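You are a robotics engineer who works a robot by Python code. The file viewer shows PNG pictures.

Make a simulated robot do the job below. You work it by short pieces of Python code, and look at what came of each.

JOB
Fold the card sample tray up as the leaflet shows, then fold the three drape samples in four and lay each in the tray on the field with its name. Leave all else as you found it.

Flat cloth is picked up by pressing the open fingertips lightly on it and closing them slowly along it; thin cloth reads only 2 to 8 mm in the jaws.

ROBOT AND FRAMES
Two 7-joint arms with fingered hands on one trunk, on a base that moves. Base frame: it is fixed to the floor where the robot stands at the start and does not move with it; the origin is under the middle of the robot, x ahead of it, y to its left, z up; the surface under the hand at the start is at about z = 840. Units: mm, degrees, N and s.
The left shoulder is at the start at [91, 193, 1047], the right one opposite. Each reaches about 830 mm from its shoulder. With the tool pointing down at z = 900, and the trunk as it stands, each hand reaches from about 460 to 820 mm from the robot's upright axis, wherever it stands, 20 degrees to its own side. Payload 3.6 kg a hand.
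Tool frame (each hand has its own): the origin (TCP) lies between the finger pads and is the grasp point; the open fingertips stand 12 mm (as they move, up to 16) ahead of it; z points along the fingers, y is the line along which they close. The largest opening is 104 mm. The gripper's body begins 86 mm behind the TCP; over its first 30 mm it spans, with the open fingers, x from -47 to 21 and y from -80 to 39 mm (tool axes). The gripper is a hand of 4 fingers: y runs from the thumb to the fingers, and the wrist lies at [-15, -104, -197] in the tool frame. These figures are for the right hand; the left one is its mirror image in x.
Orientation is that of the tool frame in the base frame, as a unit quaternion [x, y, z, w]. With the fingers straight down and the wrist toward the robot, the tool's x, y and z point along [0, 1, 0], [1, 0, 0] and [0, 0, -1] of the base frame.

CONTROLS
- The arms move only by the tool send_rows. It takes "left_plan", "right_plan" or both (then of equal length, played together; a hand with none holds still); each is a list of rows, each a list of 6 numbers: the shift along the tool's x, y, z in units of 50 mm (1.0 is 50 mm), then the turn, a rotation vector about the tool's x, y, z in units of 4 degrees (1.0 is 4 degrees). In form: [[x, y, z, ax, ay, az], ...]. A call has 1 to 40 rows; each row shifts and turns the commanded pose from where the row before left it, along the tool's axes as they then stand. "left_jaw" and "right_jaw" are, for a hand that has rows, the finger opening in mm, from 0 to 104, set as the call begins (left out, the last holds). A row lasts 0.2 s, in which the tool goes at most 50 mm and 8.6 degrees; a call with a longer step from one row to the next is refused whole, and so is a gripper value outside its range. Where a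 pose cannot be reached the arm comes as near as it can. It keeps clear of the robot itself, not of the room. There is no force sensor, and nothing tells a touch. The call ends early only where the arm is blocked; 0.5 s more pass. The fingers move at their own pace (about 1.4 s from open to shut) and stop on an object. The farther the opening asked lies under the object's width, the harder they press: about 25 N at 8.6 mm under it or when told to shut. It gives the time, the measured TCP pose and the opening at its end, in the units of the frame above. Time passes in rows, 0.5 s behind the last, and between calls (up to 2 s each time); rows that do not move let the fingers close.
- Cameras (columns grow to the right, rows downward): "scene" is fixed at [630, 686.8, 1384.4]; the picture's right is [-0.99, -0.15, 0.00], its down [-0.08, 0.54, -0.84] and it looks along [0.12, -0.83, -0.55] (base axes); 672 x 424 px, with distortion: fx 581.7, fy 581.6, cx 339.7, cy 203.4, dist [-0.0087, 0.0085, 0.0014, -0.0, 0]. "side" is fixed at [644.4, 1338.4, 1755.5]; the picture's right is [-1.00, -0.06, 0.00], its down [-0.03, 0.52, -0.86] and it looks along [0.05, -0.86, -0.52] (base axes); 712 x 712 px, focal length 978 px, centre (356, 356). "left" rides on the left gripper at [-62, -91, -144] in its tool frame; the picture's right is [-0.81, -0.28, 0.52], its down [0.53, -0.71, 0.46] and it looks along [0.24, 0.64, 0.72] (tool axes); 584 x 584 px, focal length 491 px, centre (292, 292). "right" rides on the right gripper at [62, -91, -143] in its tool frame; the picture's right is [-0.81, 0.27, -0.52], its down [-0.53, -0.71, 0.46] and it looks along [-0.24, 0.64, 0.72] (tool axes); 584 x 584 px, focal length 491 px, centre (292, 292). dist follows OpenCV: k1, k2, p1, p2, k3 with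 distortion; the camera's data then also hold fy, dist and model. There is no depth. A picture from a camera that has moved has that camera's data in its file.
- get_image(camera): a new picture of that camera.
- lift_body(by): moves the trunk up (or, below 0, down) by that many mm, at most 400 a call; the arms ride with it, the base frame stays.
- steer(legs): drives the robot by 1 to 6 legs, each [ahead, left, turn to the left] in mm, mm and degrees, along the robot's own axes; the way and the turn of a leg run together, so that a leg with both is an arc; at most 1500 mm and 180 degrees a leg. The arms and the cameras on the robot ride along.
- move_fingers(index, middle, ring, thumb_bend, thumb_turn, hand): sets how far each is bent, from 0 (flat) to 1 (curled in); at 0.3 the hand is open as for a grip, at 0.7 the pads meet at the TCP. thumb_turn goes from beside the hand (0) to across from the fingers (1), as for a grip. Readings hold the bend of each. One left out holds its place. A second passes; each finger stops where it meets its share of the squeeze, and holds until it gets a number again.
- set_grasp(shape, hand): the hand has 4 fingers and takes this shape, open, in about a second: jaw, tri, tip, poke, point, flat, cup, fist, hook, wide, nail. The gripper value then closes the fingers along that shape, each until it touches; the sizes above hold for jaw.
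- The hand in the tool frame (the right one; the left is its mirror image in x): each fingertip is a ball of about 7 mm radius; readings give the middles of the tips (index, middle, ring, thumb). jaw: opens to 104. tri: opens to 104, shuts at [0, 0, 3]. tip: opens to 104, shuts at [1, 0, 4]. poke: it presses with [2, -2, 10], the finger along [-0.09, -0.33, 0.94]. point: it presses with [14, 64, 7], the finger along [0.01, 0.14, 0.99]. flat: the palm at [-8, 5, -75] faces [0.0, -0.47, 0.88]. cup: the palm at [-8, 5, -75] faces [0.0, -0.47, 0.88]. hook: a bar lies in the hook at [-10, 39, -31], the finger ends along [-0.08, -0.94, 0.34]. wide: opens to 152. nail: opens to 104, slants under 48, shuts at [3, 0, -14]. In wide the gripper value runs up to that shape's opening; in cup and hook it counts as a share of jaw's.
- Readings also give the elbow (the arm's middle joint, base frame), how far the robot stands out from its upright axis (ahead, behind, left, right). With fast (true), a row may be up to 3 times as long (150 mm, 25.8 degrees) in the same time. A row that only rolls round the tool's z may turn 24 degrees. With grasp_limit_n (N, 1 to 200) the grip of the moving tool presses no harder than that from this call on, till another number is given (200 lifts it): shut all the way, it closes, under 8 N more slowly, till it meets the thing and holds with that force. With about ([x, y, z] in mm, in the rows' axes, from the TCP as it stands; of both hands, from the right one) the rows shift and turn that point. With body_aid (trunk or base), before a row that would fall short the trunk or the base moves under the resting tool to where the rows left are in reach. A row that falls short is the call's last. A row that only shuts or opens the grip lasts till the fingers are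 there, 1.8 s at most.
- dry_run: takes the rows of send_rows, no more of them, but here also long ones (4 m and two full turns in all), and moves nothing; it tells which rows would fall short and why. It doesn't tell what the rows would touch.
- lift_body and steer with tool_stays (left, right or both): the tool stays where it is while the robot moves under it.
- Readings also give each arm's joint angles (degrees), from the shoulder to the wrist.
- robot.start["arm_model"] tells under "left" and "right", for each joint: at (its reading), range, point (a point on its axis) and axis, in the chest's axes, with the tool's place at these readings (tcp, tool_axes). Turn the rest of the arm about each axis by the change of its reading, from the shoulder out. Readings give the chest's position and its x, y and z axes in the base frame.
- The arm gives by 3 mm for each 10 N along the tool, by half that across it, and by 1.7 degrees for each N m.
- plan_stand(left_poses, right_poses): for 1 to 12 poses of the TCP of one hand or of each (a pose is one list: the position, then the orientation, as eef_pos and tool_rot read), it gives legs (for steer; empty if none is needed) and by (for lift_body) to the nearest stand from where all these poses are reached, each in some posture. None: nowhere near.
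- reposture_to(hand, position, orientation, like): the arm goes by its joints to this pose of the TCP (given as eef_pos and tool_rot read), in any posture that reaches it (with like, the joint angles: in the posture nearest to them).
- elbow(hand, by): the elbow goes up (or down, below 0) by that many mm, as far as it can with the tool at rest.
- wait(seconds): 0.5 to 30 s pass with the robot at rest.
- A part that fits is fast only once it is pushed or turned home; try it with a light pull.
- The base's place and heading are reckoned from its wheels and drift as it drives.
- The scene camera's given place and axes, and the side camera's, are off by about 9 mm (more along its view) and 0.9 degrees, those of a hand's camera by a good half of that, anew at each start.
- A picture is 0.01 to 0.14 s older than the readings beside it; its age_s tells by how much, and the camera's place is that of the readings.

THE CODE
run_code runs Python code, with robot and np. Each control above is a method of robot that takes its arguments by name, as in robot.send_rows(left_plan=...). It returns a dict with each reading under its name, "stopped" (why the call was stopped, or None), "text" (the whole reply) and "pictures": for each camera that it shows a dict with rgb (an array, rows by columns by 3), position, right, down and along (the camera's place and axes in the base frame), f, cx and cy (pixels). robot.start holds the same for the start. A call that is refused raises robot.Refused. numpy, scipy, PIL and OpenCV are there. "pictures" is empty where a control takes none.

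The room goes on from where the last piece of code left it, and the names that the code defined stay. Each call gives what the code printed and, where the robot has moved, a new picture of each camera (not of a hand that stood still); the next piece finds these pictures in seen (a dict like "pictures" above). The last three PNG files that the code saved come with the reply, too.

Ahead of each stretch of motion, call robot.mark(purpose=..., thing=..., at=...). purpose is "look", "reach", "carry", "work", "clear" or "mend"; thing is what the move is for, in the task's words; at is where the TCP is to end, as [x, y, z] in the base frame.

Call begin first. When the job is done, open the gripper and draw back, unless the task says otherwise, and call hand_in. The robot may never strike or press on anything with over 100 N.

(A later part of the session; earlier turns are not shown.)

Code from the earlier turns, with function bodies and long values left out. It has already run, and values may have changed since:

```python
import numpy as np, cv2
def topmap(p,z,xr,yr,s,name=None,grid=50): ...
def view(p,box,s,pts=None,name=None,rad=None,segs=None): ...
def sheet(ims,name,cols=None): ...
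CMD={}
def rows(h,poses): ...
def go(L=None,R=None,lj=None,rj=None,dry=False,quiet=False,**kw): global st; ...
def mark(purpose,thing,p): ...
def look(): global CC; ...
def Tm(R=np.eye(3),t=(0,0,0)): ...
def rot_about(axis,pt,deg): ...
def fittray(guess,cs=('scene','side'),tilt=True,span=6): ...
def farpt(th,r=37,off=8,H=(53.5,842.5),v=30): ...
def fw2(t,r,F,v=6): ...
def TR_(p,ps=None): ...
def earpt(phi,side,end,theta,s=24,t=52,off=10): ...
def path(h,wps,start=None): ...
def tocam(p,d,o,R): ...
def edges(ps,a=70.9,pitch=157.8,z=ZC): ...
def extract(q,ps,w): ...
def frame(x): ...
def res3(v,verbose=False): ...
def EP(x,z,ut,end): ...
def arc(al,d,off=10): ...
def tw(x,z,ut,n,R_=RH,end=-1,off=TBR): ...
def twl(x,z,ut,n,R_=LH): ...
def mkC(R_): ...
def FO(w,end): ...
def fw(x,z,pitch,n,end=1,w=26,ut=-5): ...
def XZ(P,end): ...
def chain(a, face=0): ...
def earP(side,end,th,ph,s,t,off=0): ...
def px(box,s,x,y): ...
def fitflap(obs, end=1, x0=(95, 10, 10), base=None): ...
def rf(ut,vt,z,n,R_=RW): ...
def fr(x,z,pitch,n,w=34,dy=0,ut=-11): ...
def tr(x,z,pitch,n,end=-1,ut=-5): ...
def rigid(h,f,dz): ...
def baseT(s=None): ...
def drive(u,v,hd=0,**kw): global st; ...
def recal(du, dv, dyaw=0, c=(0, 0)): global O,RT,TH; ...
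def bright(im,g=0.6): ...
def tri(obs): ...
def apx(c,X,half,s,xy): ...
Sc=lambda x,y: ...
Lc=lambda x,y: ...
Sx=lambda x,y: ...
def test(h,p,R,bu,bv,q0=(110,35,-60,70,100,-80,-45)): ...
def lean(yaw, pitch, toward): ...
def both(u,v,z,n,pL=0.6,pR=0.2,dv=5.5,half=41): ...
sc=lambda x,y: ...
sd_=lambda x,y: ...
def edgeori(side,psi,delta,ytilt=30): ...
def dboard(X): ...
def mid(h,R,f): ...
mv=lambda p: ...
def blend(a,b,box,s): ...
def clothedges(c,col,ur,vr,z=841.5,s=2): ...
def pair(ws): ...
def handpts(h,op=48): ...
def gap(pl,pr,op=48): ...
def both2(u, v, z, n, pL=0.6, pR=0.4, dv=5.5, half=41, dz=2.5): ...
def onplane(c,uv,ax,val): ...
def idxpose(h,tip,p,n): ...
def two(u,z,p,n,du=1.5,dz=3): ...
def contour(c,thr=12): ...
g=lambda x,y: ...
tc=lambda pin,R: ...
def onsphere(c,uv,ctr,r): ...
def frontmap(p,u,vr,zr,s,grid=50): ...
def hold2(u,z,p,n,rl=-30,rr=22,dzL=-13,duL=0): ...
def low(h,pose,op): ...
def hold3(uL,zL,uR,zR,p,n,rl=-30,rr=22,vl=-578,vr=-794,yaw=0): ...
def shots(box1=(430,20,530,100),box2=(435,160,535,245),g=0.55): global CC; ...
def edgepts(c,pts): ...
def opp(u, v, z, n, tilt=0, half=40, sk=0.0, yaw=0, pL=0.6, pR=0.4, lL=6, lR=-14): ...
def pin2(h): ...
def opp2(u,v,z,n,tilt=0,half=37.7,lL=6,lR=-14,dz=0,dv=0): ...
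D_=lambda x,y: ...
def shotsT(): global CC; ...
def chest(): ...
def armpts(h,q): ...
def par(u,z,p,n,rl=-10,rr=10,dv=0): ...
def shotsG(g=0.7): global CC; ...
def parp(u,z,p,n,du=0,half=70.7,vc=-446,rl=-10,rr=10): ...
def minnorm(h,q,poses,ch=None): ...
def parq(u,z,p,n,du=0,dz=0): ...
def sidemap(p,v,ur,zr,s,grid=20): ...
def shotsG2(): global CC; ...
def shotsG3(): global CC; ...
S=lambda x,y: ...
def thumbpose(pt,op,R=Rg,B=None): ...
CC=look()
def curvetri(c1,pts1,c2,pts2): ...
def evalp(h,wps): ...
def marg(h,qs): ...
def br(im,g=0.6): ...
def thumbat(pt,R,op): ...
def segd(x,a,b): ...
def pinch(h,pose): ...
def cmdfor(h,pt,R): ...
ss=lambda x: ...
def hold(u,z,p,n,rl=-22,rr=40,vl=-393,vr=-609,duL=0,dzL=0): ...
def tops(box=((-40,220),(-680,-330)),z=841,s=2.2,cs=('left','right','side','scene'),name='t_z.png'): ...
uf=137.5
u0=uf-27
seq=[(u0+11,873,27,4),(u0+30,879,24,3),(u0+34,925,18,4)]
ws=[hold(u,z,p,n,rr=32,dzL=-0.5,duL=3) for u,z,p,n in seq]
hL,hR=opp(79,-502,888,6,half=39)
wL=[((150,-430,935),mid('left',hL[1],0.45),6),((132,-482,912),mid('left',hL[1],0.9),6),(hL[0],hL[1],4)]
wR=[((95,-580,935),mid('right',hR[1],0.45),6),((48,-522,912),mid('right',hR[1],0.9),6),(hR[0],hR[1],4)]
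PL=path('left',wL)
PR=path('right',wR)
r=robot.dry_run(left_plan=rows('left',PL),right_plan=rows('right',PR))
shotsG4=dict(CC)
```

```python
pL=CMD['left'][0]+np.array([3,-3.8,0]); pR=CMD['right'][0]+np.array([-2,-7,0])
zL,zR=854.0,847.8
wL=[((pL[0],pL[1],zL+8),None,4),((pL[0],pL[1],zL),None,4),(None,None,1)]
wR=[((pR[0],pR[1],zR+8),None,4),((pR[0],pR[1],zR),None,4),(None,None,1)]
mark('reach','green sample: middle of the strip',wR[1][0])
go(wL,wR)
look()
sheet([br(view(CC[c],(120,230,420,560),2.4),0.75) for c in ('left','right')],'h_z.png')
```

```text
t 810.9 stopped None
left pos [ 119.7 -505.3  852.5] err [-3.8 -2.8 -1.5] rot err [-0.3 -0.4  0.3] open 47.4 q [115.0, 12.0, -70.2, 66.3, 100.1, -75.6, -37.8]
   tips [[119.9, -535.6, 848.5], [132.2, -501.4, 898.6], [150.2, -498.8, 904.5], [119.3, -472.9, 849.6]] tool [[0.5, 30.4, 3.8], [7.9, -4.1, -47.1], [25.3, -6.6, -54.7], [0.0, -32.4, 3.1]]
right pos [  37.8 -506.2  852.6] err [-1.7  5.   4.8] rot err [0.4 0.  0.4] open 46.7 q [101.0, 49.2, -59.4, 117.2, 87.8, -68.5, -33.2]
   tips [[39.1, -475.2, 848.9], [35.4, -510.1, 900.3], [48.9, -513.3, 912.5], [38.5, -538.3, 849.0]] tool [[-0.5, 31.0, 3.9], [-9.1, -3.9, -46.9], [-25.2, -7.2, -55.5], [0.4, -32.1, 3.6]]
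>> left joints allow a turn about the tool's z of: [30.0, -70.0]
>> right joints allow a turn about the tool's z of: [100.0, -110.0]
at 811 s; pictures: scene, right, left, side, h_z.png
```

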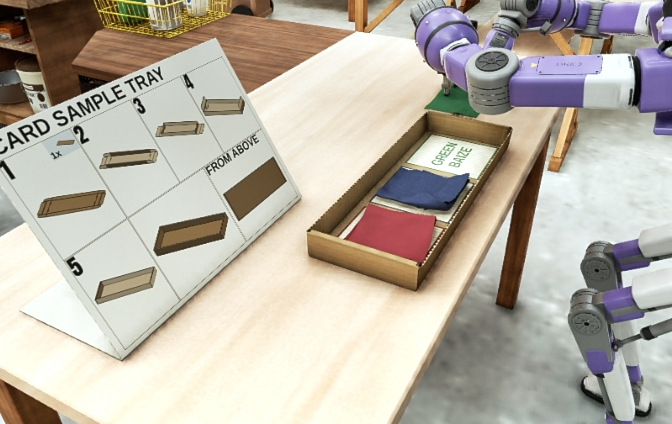

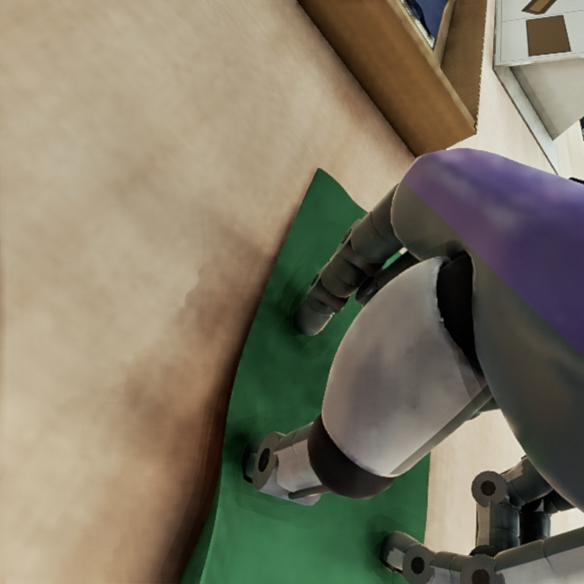

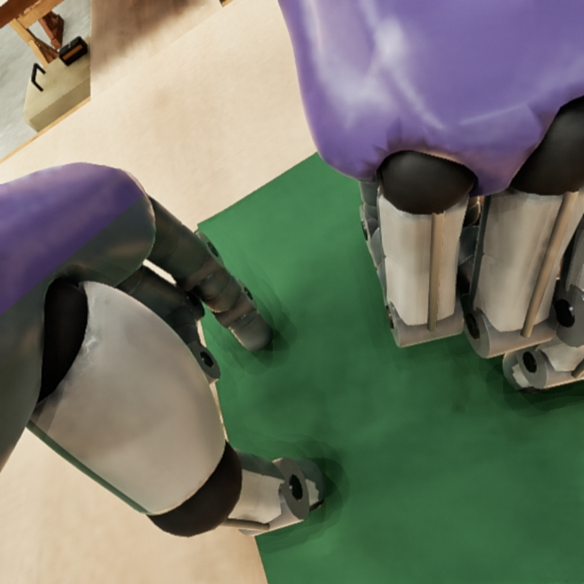

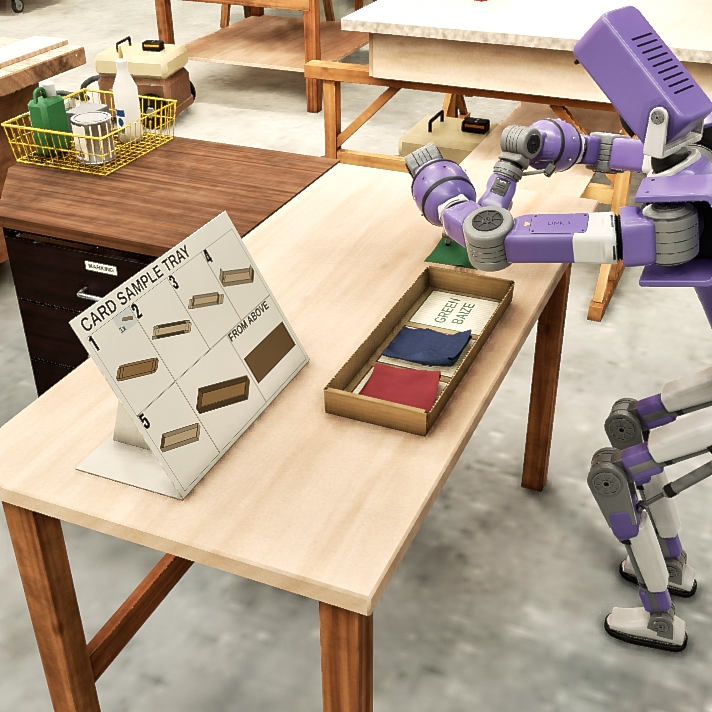

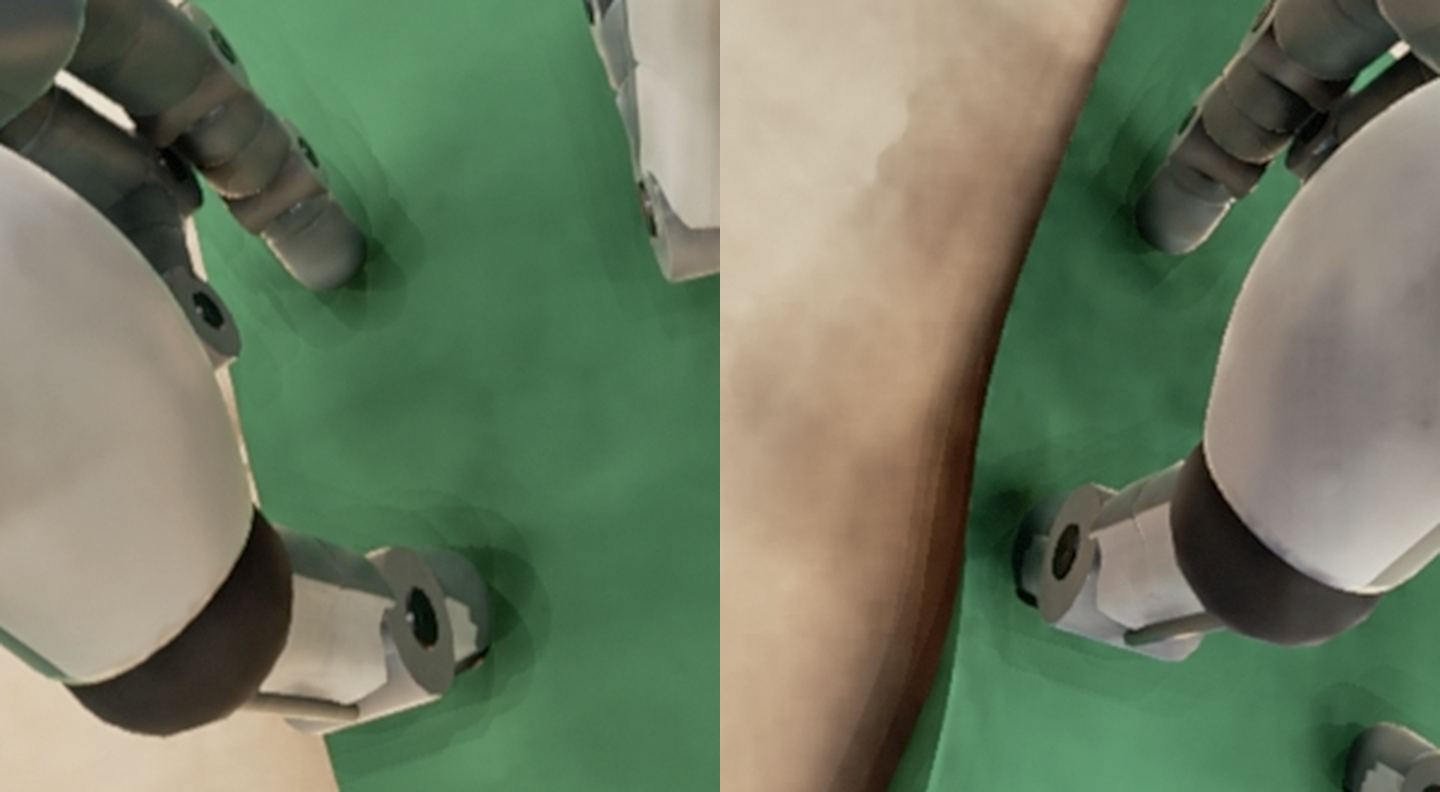

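```python
RLc=lean(-90,0.9,6); RRc=lean(90,1.0,-14)
wL=[(CMD['left'][0]+[0,0,-1.2],RLc,1),(None,None,11)]
wR=[(CMD['right'][0]+[0,0,-1.2],RRc,1),(None,None,11)]
mark('work','green sample: second fold',wR[0][0])
go(wL,wR,lj=0,rj=0,grasp_limit_n=7.9)
look()
sheet([br(view(CC[c],(120,200,460,584),2.2),0.7) for c in ('left','right')],'h_z.png')
```

```text
t 813.8 stopped None
left pos [ 119.5 -505.2  853. ] err [-4.  -2.7  0.2] rot err [-0.2 -0.6  0.3] open 0.1 q [115.2, 12.0, -70.4, 66.5, 99.7, -75.7, -37.6]
   tips [[117.5, -510.7, 848.6], [132.9, -501.3, 903.3], [149.3, -498.7, 909.0], [118.4, -495.2, 849.5]] tool [[-1.6, 5.5, 4.5], [8.7, -4.5, -51.3], [24.5, -7.1, -58.5], [-0.7, -10.0, 3.7]]
right pos [  39.4 -504.3  852.5] err [-0.1  6.9  5.9] rot err [ 0.6 -0.1  0.8] open 0.0 q [101.2, 48.9, -59.6, 117.3, 87.4, -68.9, -32.8]
   tips [[38.7, -500.0, 848.4], [36.7, -508.5, 903.4], [49.7, -510.3, 914.5], [42.8, -515.6, 849.4]] tool [[1.6, 4.3, 3.8], [-9.7, -4.6, -50.0], [-25.0, -6.5, -57.6], [-2.5, -11.3, 3.9]]
>> left joints allow a turn about the tool's z of: [30.0, -70.0]
>> right joints allow a turn about the tool's z of: [100.0, -110.0]
at 814 s; pictures: scene, right, left, side, h_z.png
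```

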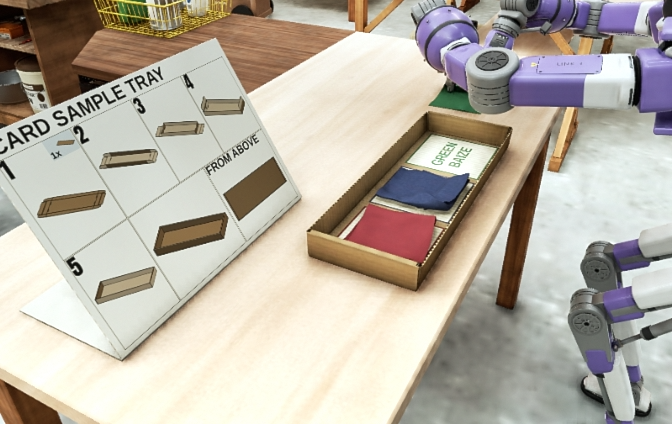

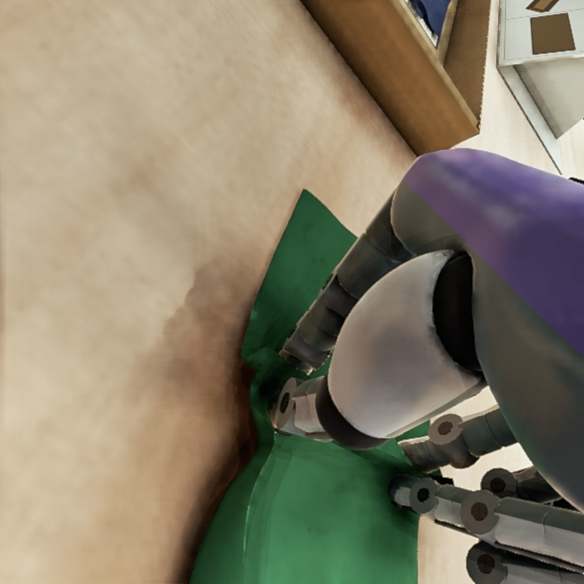

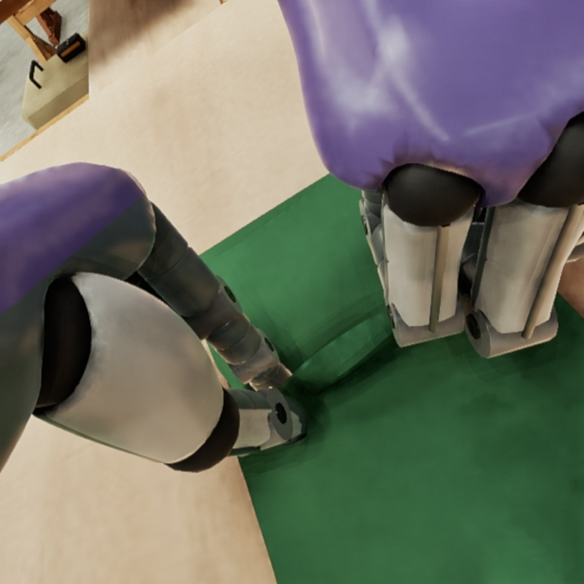

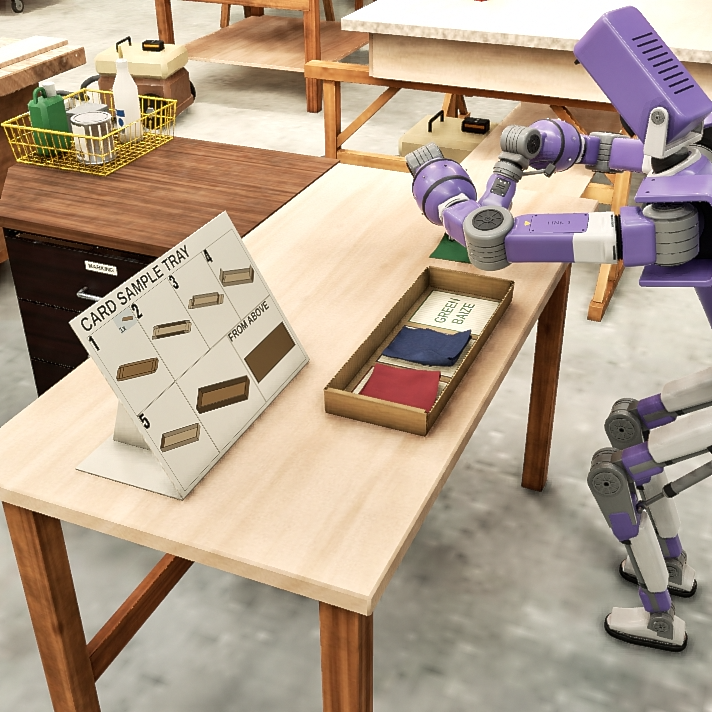

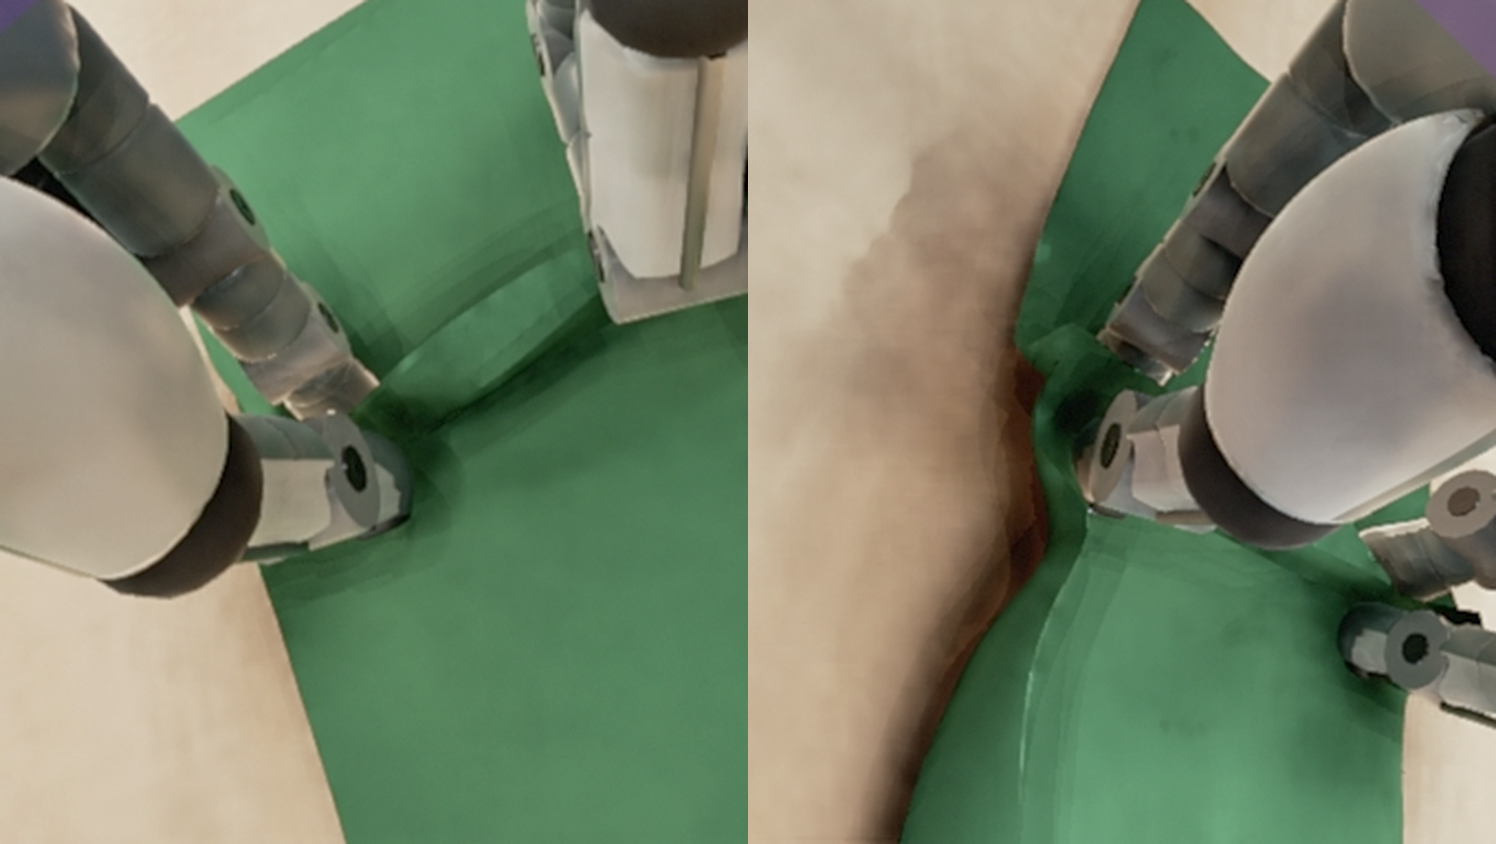

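```python
tops(box=((-20,190),(-660,-340)),z=843,s=2.4)
a=br(view(CC['side'],(415,230,495,275),9),0.7); b=br(view(shotsG4['side'],(415,230,495,275),9),0.7)
c=br(view(CC['scene'],(415,70,495,115),9),0.7); d=br(view(shotsG4['scene'],(415,70,495,115),9),0.7)
sheet([a,b,c,d],'s_z.png',cols=2)
```

```text
at 814 s; pictures: t_z.png, s_z.png
```

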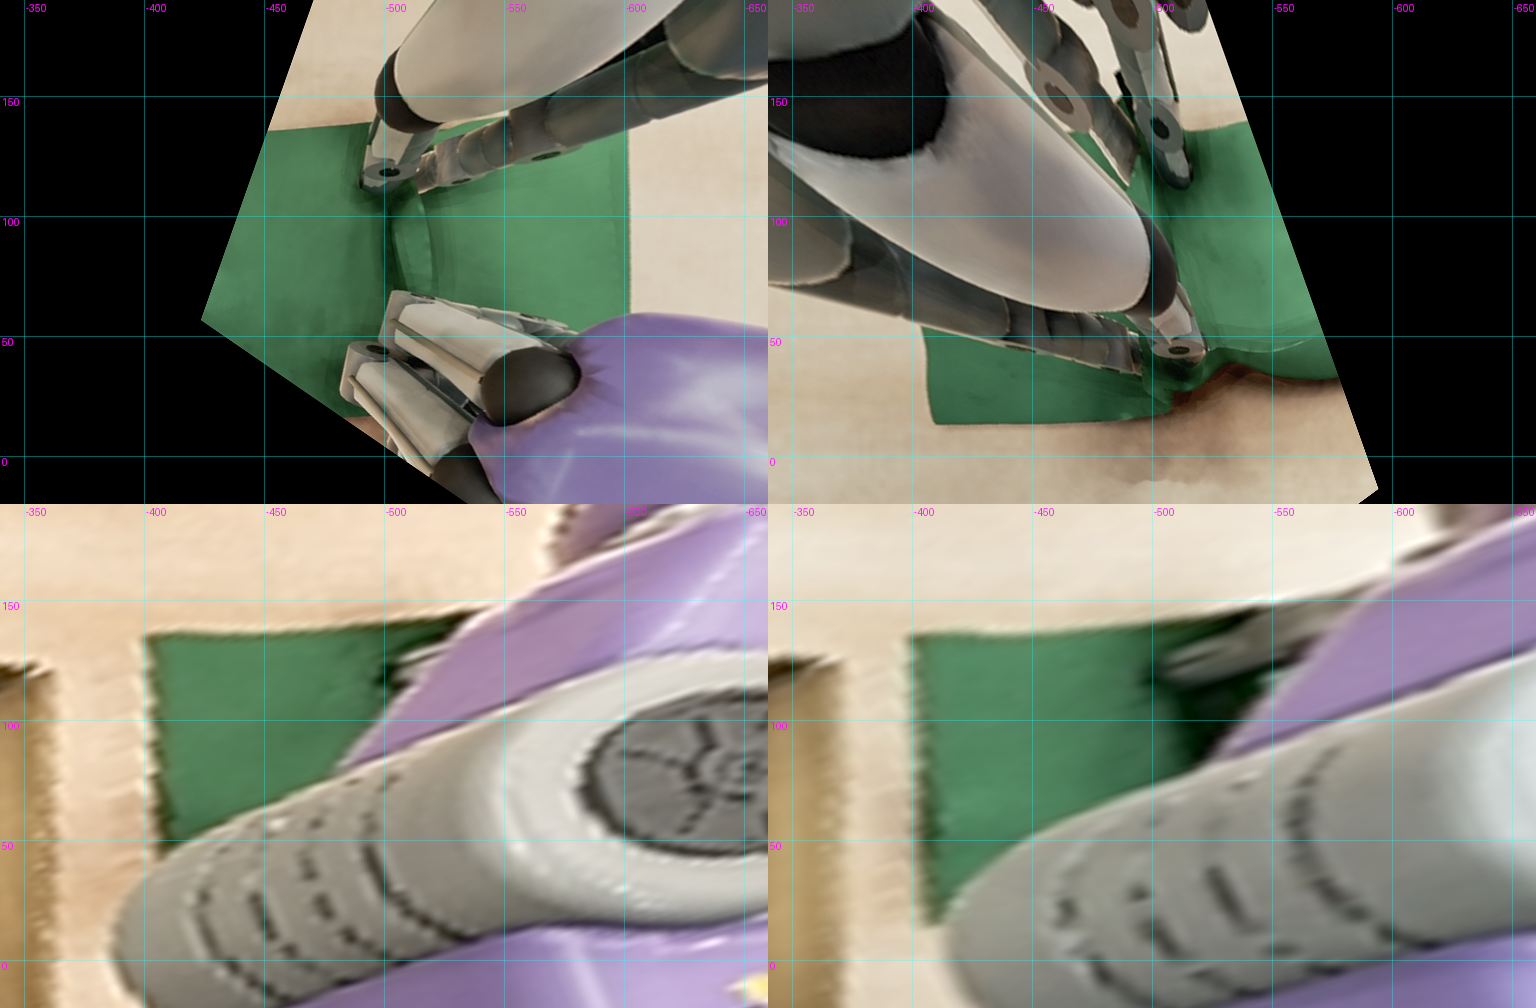

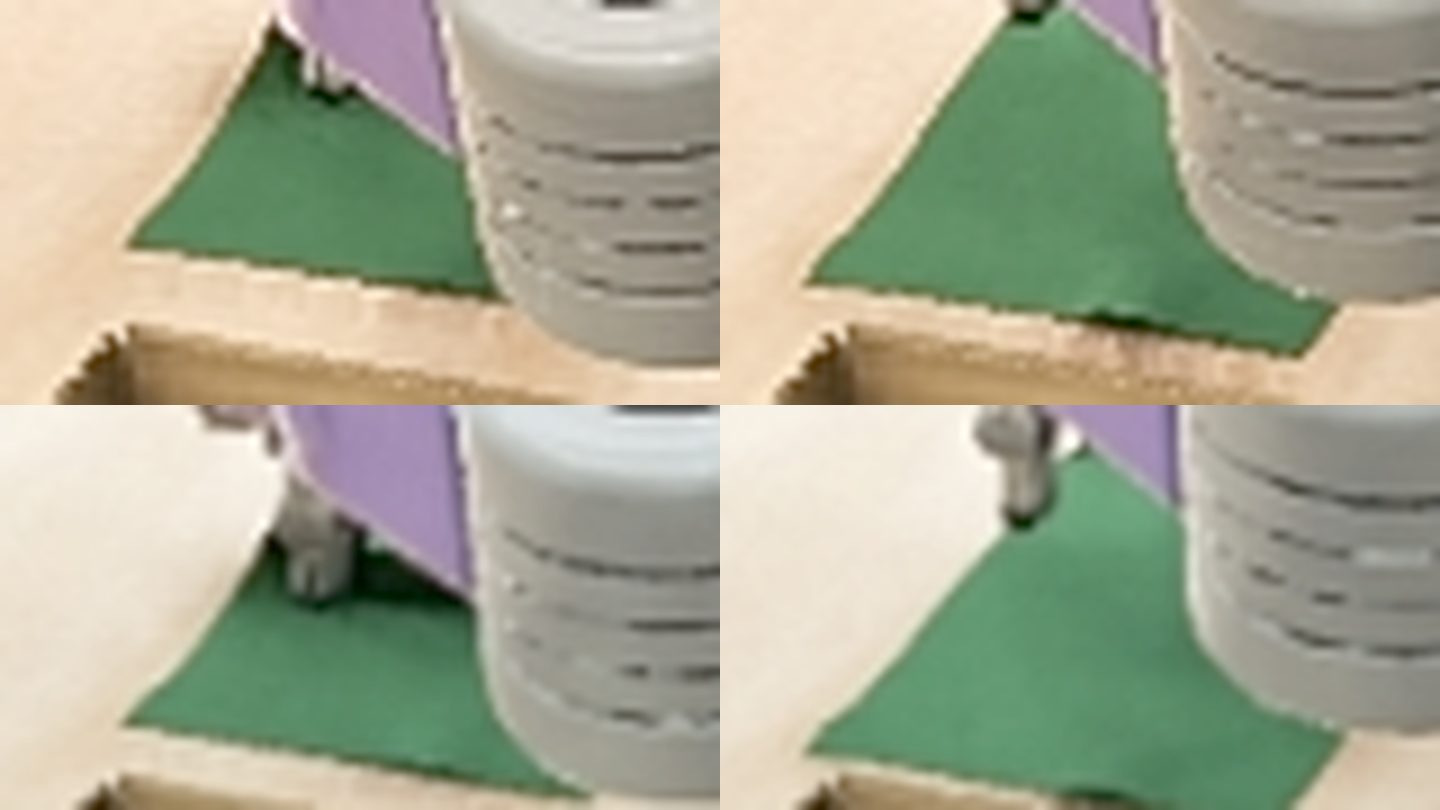

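```python
BL=np.array([-4.5,-2.2,-3.2]); BR=np.array([-0.6,6.5,3.1]); OL=np.array([-1.2,-2.3,4.1]); OR_=np.array([-0.4,-3.5,3.8])
ws=[opp2(79.4,-505.4,868,3,half=38.7,dv=4.5),opp2(79.4,-505.4,930,5,half=38.8,dv=3.5),opp2(79.4,-503,978,5,half=38.9,dv=2)]
wL=[w[0] for w in ws]; wR=[w[1] for w in ws]
print(wL[0][0]-CMD['left'][0],wR[0][0]-CMD['right'][0])
evalp('left',wL); evalp('right',wR)
r=robot.dry_run(left_plan=rows('left',path('left',wL)),right_plan=rows('right',path('right',wR))); print(r['text'][:60])
if 'every row' in r['text']:
    mark('work','green sample: second fold',wR[-1][0])
    go(wL,wR)
    look()
    a=br(view(CC['side'],(410,170,510,280),7),0.7); c=br(view(CC['scene'],(410,10,510,120),7),0.7)
    sheet([a,c],'s_z.png',cols=2)
```

```text
[ 0.72115116 -0.76429766 22.34409626] [ 0.49553973  0.56324315 21.87847816]
left q end [129.   8. -65.  56. 106. -87. -36.] min/max q6 -87 -77 elbow [ -44. -221. 1076.] min elbow z 1004.0
right q end [116.  45. -53. 112.  99. -81. -28.] min/max q6 -81 -69 elbow [-119. -826. 1026.] min elbow z 969.0
every row is in reach
left fingertips at the last pose, as n
t 817.0 stopped None
left pos [ 118.4 -502.1  983.4] err [-6.   0.  -1.7] rot err [-0.1 -0.5  0. ] open 0.1 q [127.8, 9.0, -65.1, 60.0, 105.5, -86.4, -34.0]
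   tips [[116.4, -507.6, 979.1], [132.2, -499.7, 1040.4], [149.3, -498.9, 1047.4], [117.4, -492.1, 979.8]] tool [[-1.6, 5.5, 4.5], [8.3, -2.5, -58.1], [24.6, -3.3, -66.7], [-0.7, -10.0, 3.7]]
right pos [  40.1 -502.9  980.8] err [0.3 4.  2.3] rot err [0.2 0.2 0.5] open 0.0 q [116.7, 44.0, -53.4, 111.5, 99.3, -81.7, -27.4]
   tips [[39.9, -499.5, 976.4], [35.5, -506.2, 1036.7], [49.2, -508.5, 1047.4], [42.9, -516.1, 976.9]] tool [[1.2, 3.4, 4.2], [-8.8, -3.2, -55.4], [-24.7, -5.6, -62.5], [-1.7, -13.2, 4.4]]
>> left joints allow a turn about the tool's z of: [30.0, -70.0]
>> right joints allow a turn about the tool's z of: [180.0, -110.0]
at 818 s; pictures: scene, right, left, side, s_z.png
```

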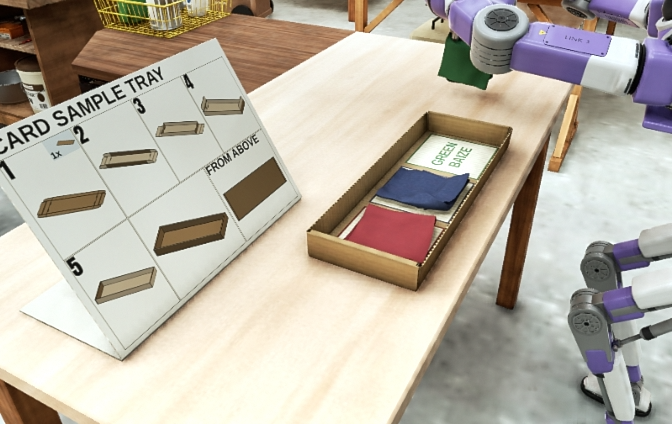

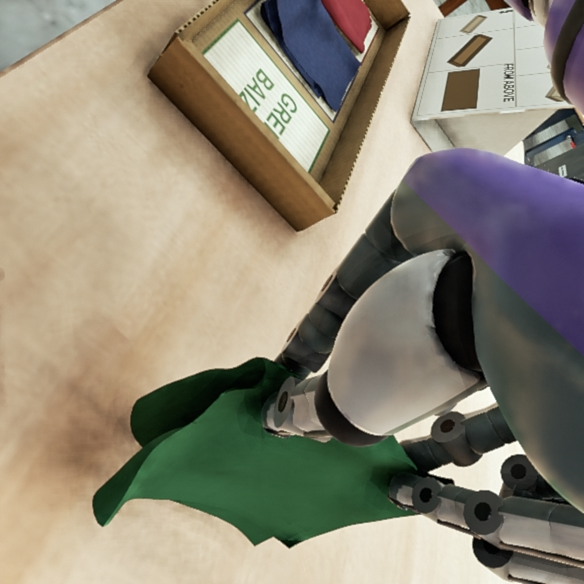

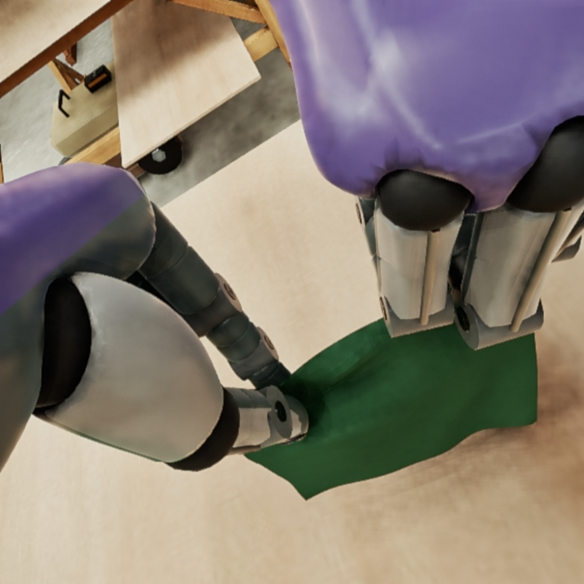

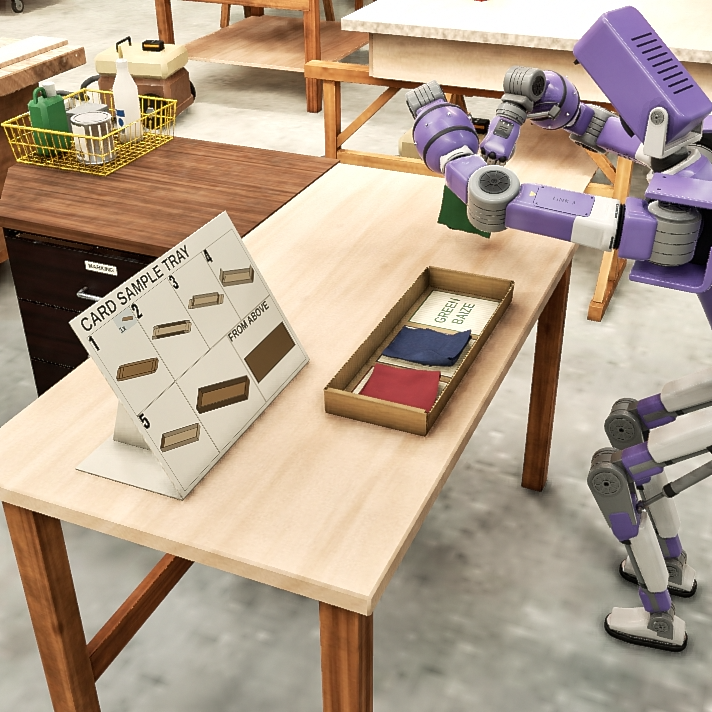

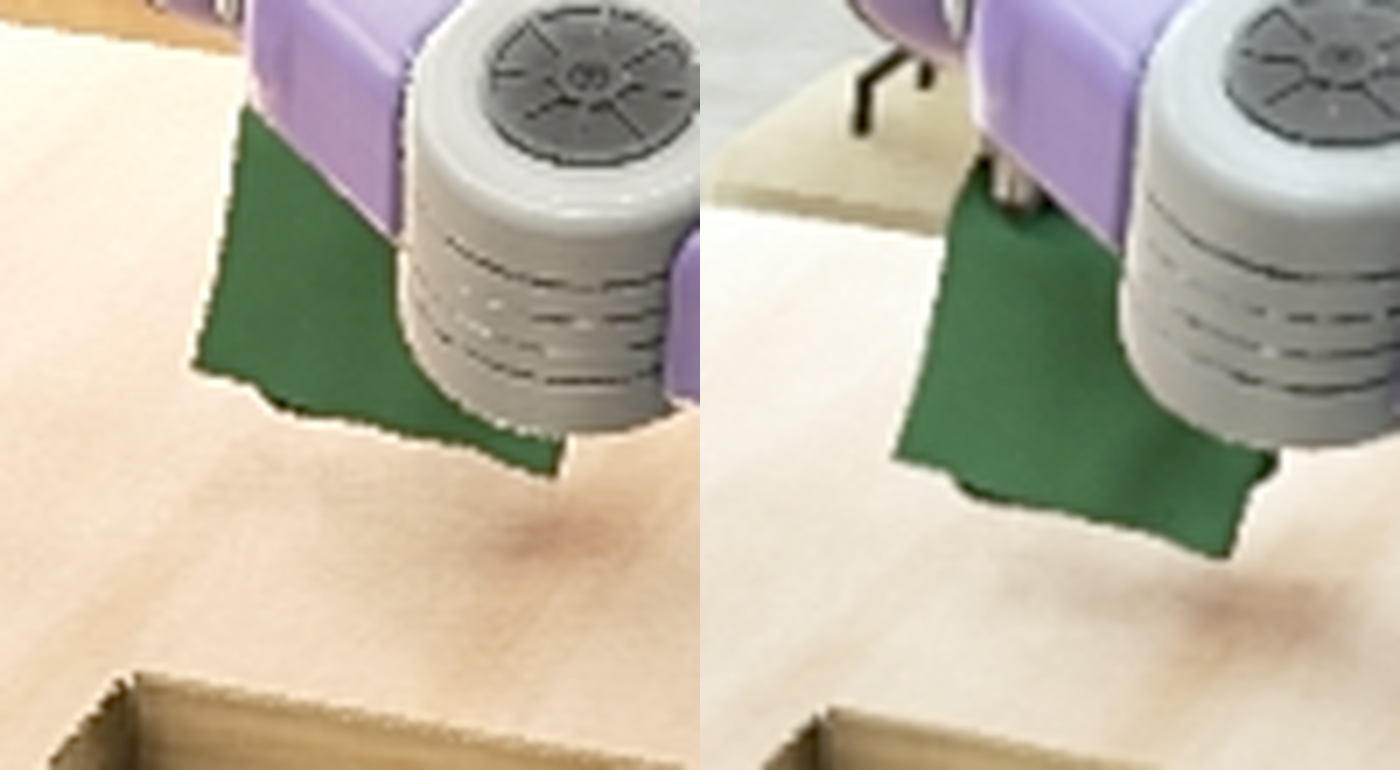

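```python
print('lead far',tri([('side',(437.6,222.0)),('scene',(437.6,75.0)),('left',(306,499))]))
print('lead near',tri([('side',(489.3,237.8)),('scene',(485.3,89.5)),('left',(537,423))]))
print('lead near+R',tri([('side',(489.3,237.8)),('scene',(485.3,89.5)),('left',(537,423)),('right',(139,444))]))
print('trail near',tri([('scene',(492.5,76)),('right',(102,526))]))
for uv in ((256,546),(291,547)): print(onplane('right',uv,1,-508),onplane('right',uv,2,868))
br(view(CC['right'],(60,330,440,584),3),0.65).save('r_z.png')
print(fittray((6.5,-32,-0.2),cs=('right',),tilt=False))
```

```text
lead far (array([ 151.9, -499. ,  881.4]), [0.6, 0.5, 3.1])
lead near (array([  31.2, -489.7,  868.2]), [1.2, 0.7, 8.5])
lead near+R (array([  36.4, -503. ,  861.3]), [1.9, 1.7, 28.0, 25.7])
trail near (array([  36.5, -556.6,  880.4]), [1.7, 10.0])
[ 185.3 -508.   803.2] [ 134.5 -527.   868. ]
[ 185.  -508.   839.9] [ 159.9 -517.4  868. ]
(array([  8.2 , -28.75,  -0.39]), np.float64(-11.8))
at 818 s; pictures: r_z.png
```

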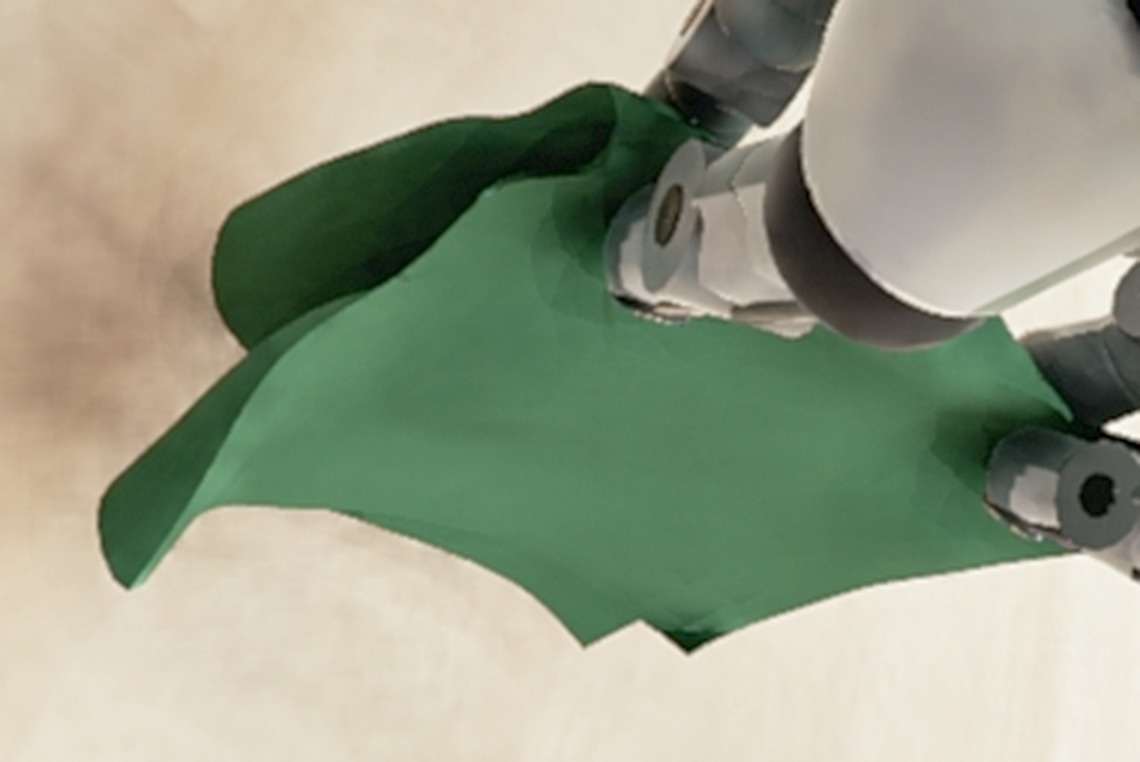

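```python
b,hd=baseT(); print(b,hd)
mark('carry','green sample',(-38,-313,981))
drive(b[0]-78,b[1]+188,hd)
look()
for g in ((6.5,-32,-0.2),(4,-26,0),(9,-38,-0.4),(8,-28,-0.4)): print(fittray(g,cs=('right',),tilt=False))
```

```text
[-449.0428932  -433.52783444] -0.23580722359181294
leg [-78.8 187.7   0. ]
(array([-532.19401564, -242.88434298]), np.float64(0.06419277640818777))
t 820.2 stopped None
left pos [  38.4 -314.8  982.4] err [-6.  -0.  -1.7] rot err [-0.1 -0.5  0. ] open 0.1 q [127.8, 9.0, -65.1, 60.0, 105.5, -86.3, -34.0]
   tips [[36.4, -320.3, 978.1], [52.3, -312.3, 1039.4], [69.4, -311.4, 1046.4], [37.3, -304.8, 978.8]] tool [[-1.6, 5.5, 4.5], [8.3, -2.5, -58.1], [24.6, -3.3, -66.7], [-0.7, -10.0, 3.7]]
right pos [ -39.4 -313.7  979.7] err [0.3 4.  2.3] rot err [0.2 0.2 0.5] open 0.0 q [116.7, 44.0, -53.4, 111.6, 99.3, -81.6, -27.3]
   tips [[-39.6, -310.3, 975.3], [-44.0, -317.0, 1035.6], [-30.2, -319.3, 1046.3], [-36.6, -326.9, 975.8]] tool [[1.2, 3.4, 4.2], [-8.8, -3.2, -55.4], [-24.7, -5.6, -62.5], [-1.7, -13.2, 4.4]]
(array([  7.01, -24.19,  -0.52]), np.float64(-18.0))
(array([  7.01, -24.19,  -0.51]), np.float64(-18.0))
(array([  6.86, -40.5 ,  -0.5 ]), np.float64(-14.0))
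(array([  7.01, -24.19,  -0.51]), np.float64(-18.0))
at 820 s; pictures: scene, right, left, side
```

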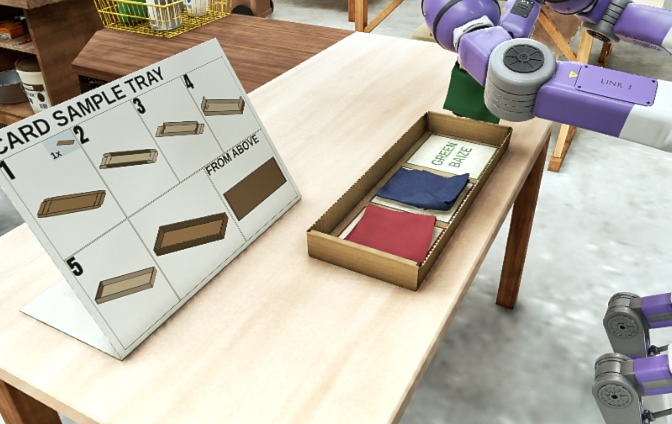

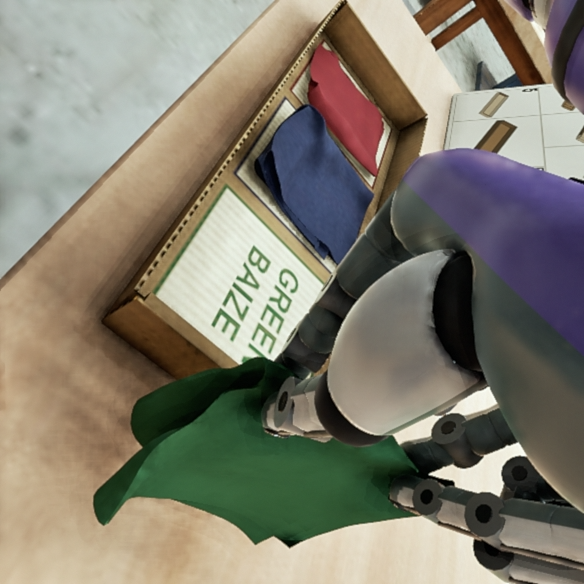

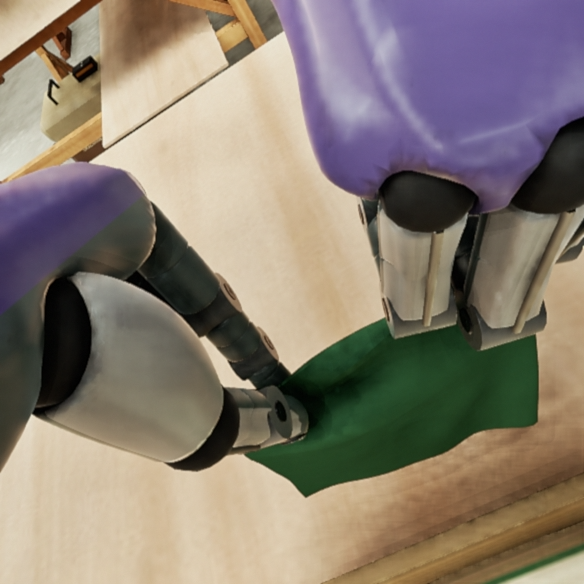

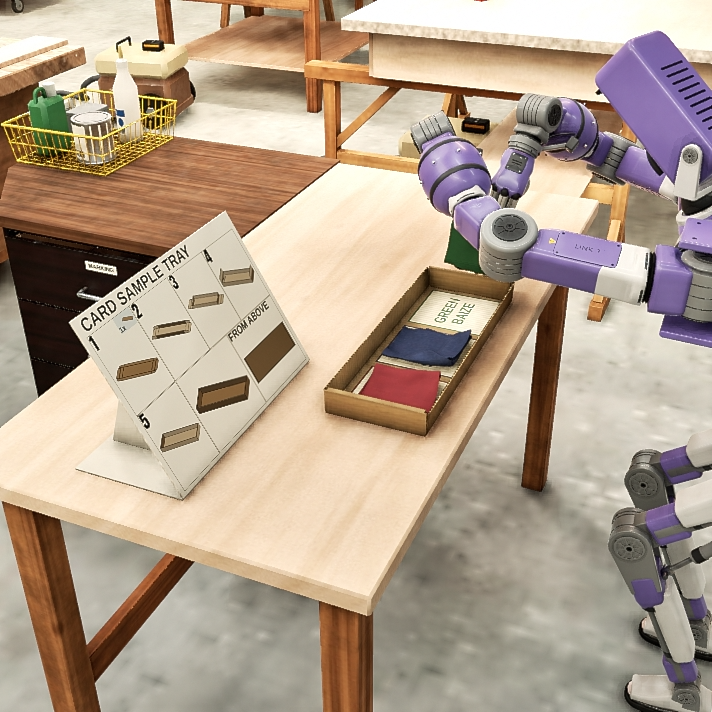

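```python
a=topmap(CC['right'],843.5,(-110,120),(-320,50),3); b=topmap(CC['right'],887,(-110,120),(-320,50),3)
sheet([a,b],'t_z.png',cols=1)
for uv in ((225.5,184.5),): print(onplane('right',uv,2,843.5))
```

```text
[ -65.4 -111.4  843.5]
at 820 s; pictures: t_z.png
```

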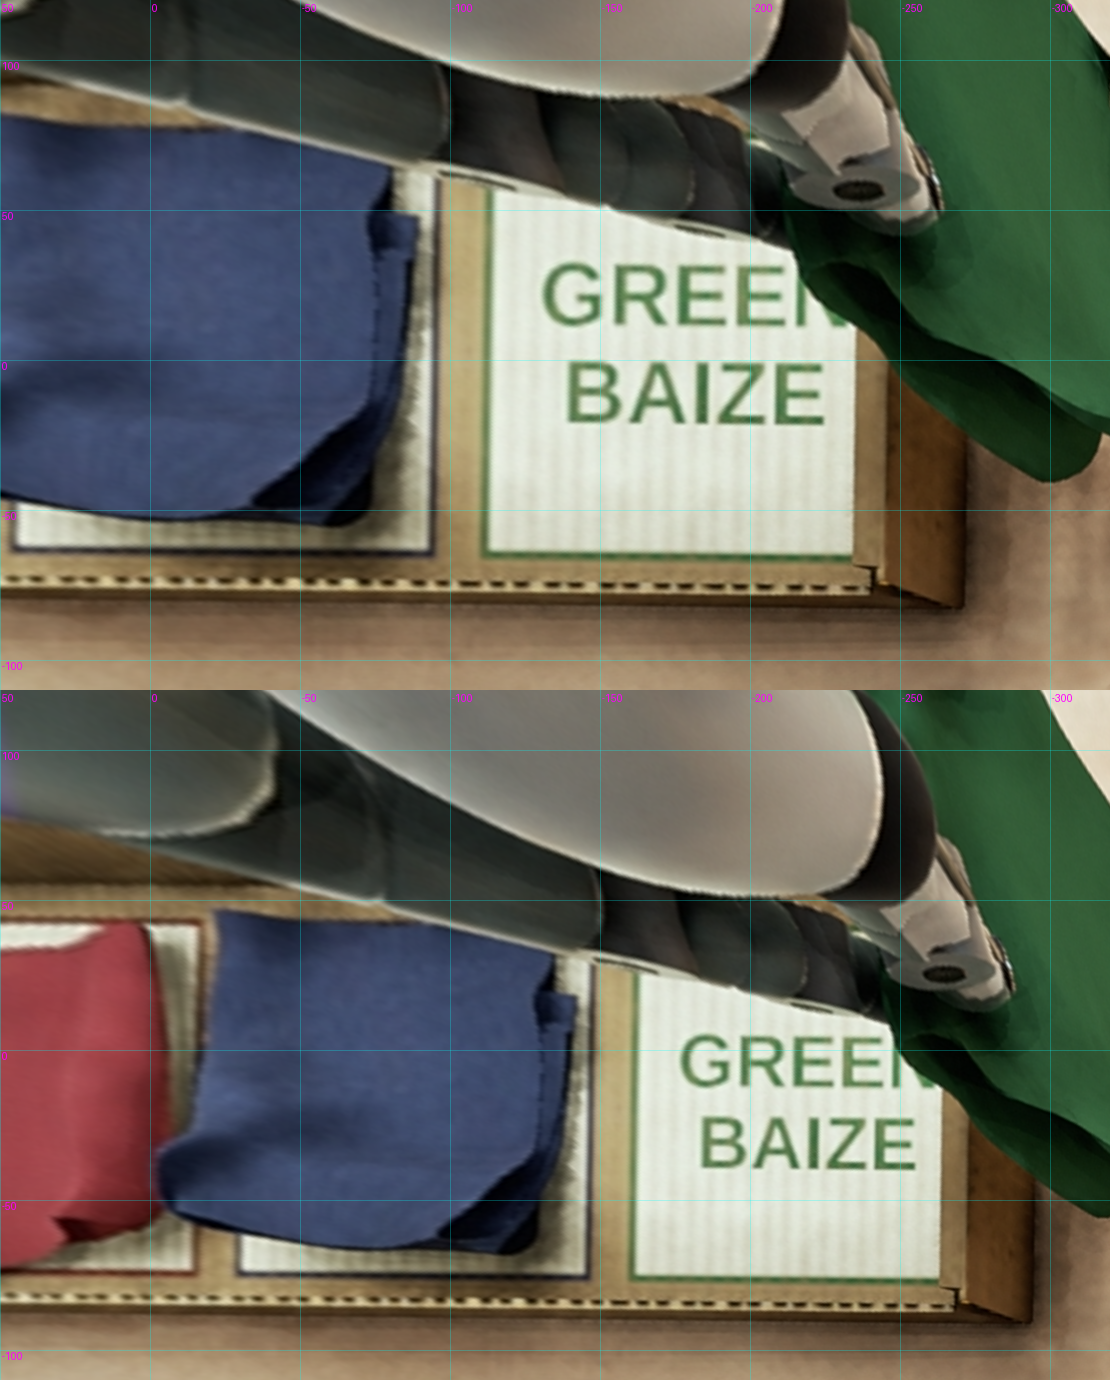

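```python
recal(0.0,7.8)
BL=np.array([-5.5,-0.8,-2.2]); BR=np.array([0.2,4.6,2.5]); OL=np.array([-1.2,-2.3,4.1]); OR_=np.array([-0.3,-4.9,4.3])
print(pinch('left',CMD['left']),pinch('right',CMD['right']))
seq=[(-287,968,0,1,3),(-252,949,4,0,3),(-217,927,9,-2,3),(-187,911,14,-3,3),(-160,902,18,-4,4)]
ws=[opp2(0.0,v,z,n,tilt=t,half=38.7,dv=dv) for v,z,t,dv,n in seq]
wL=[w[0] for w in ws]; wR=[w[1] for w in ws]
evalp('left',wL); evalp('right',wR)
PL=path('left',wL);PR=path('right',wR); print([round(gap(a,b,0)) for a,b in zip(PL,PR)])
r=robot.dry_run(left_plan=rows('left',PL),right_plan=rows('right',PR)); print(r['text'][:60])
```

```text
[  37.26698387 -321.06716331  977.99090549] [ -38.10064616 -325.87063301  975.79756156]
left q end [108.  36. -54.  73. 117. -82. -53.] min/max q6 -88 -82 elbow [-178.  108.  979.] min elbow z 979.0
right q end [123.  10. -74.  97.  78. -86.  -7.] min/max q6 -86 -80 elbow [-123. -469. 1041.] min elbow z 1024.0
[39, 40, 40, 40, 40, 39, 39, 39, 38, 38, 37, 37, 36, 36, 36, 36]
every row is in reach
left fingertips at the last pose, as n
at 820 s; pictures: scene, side
```

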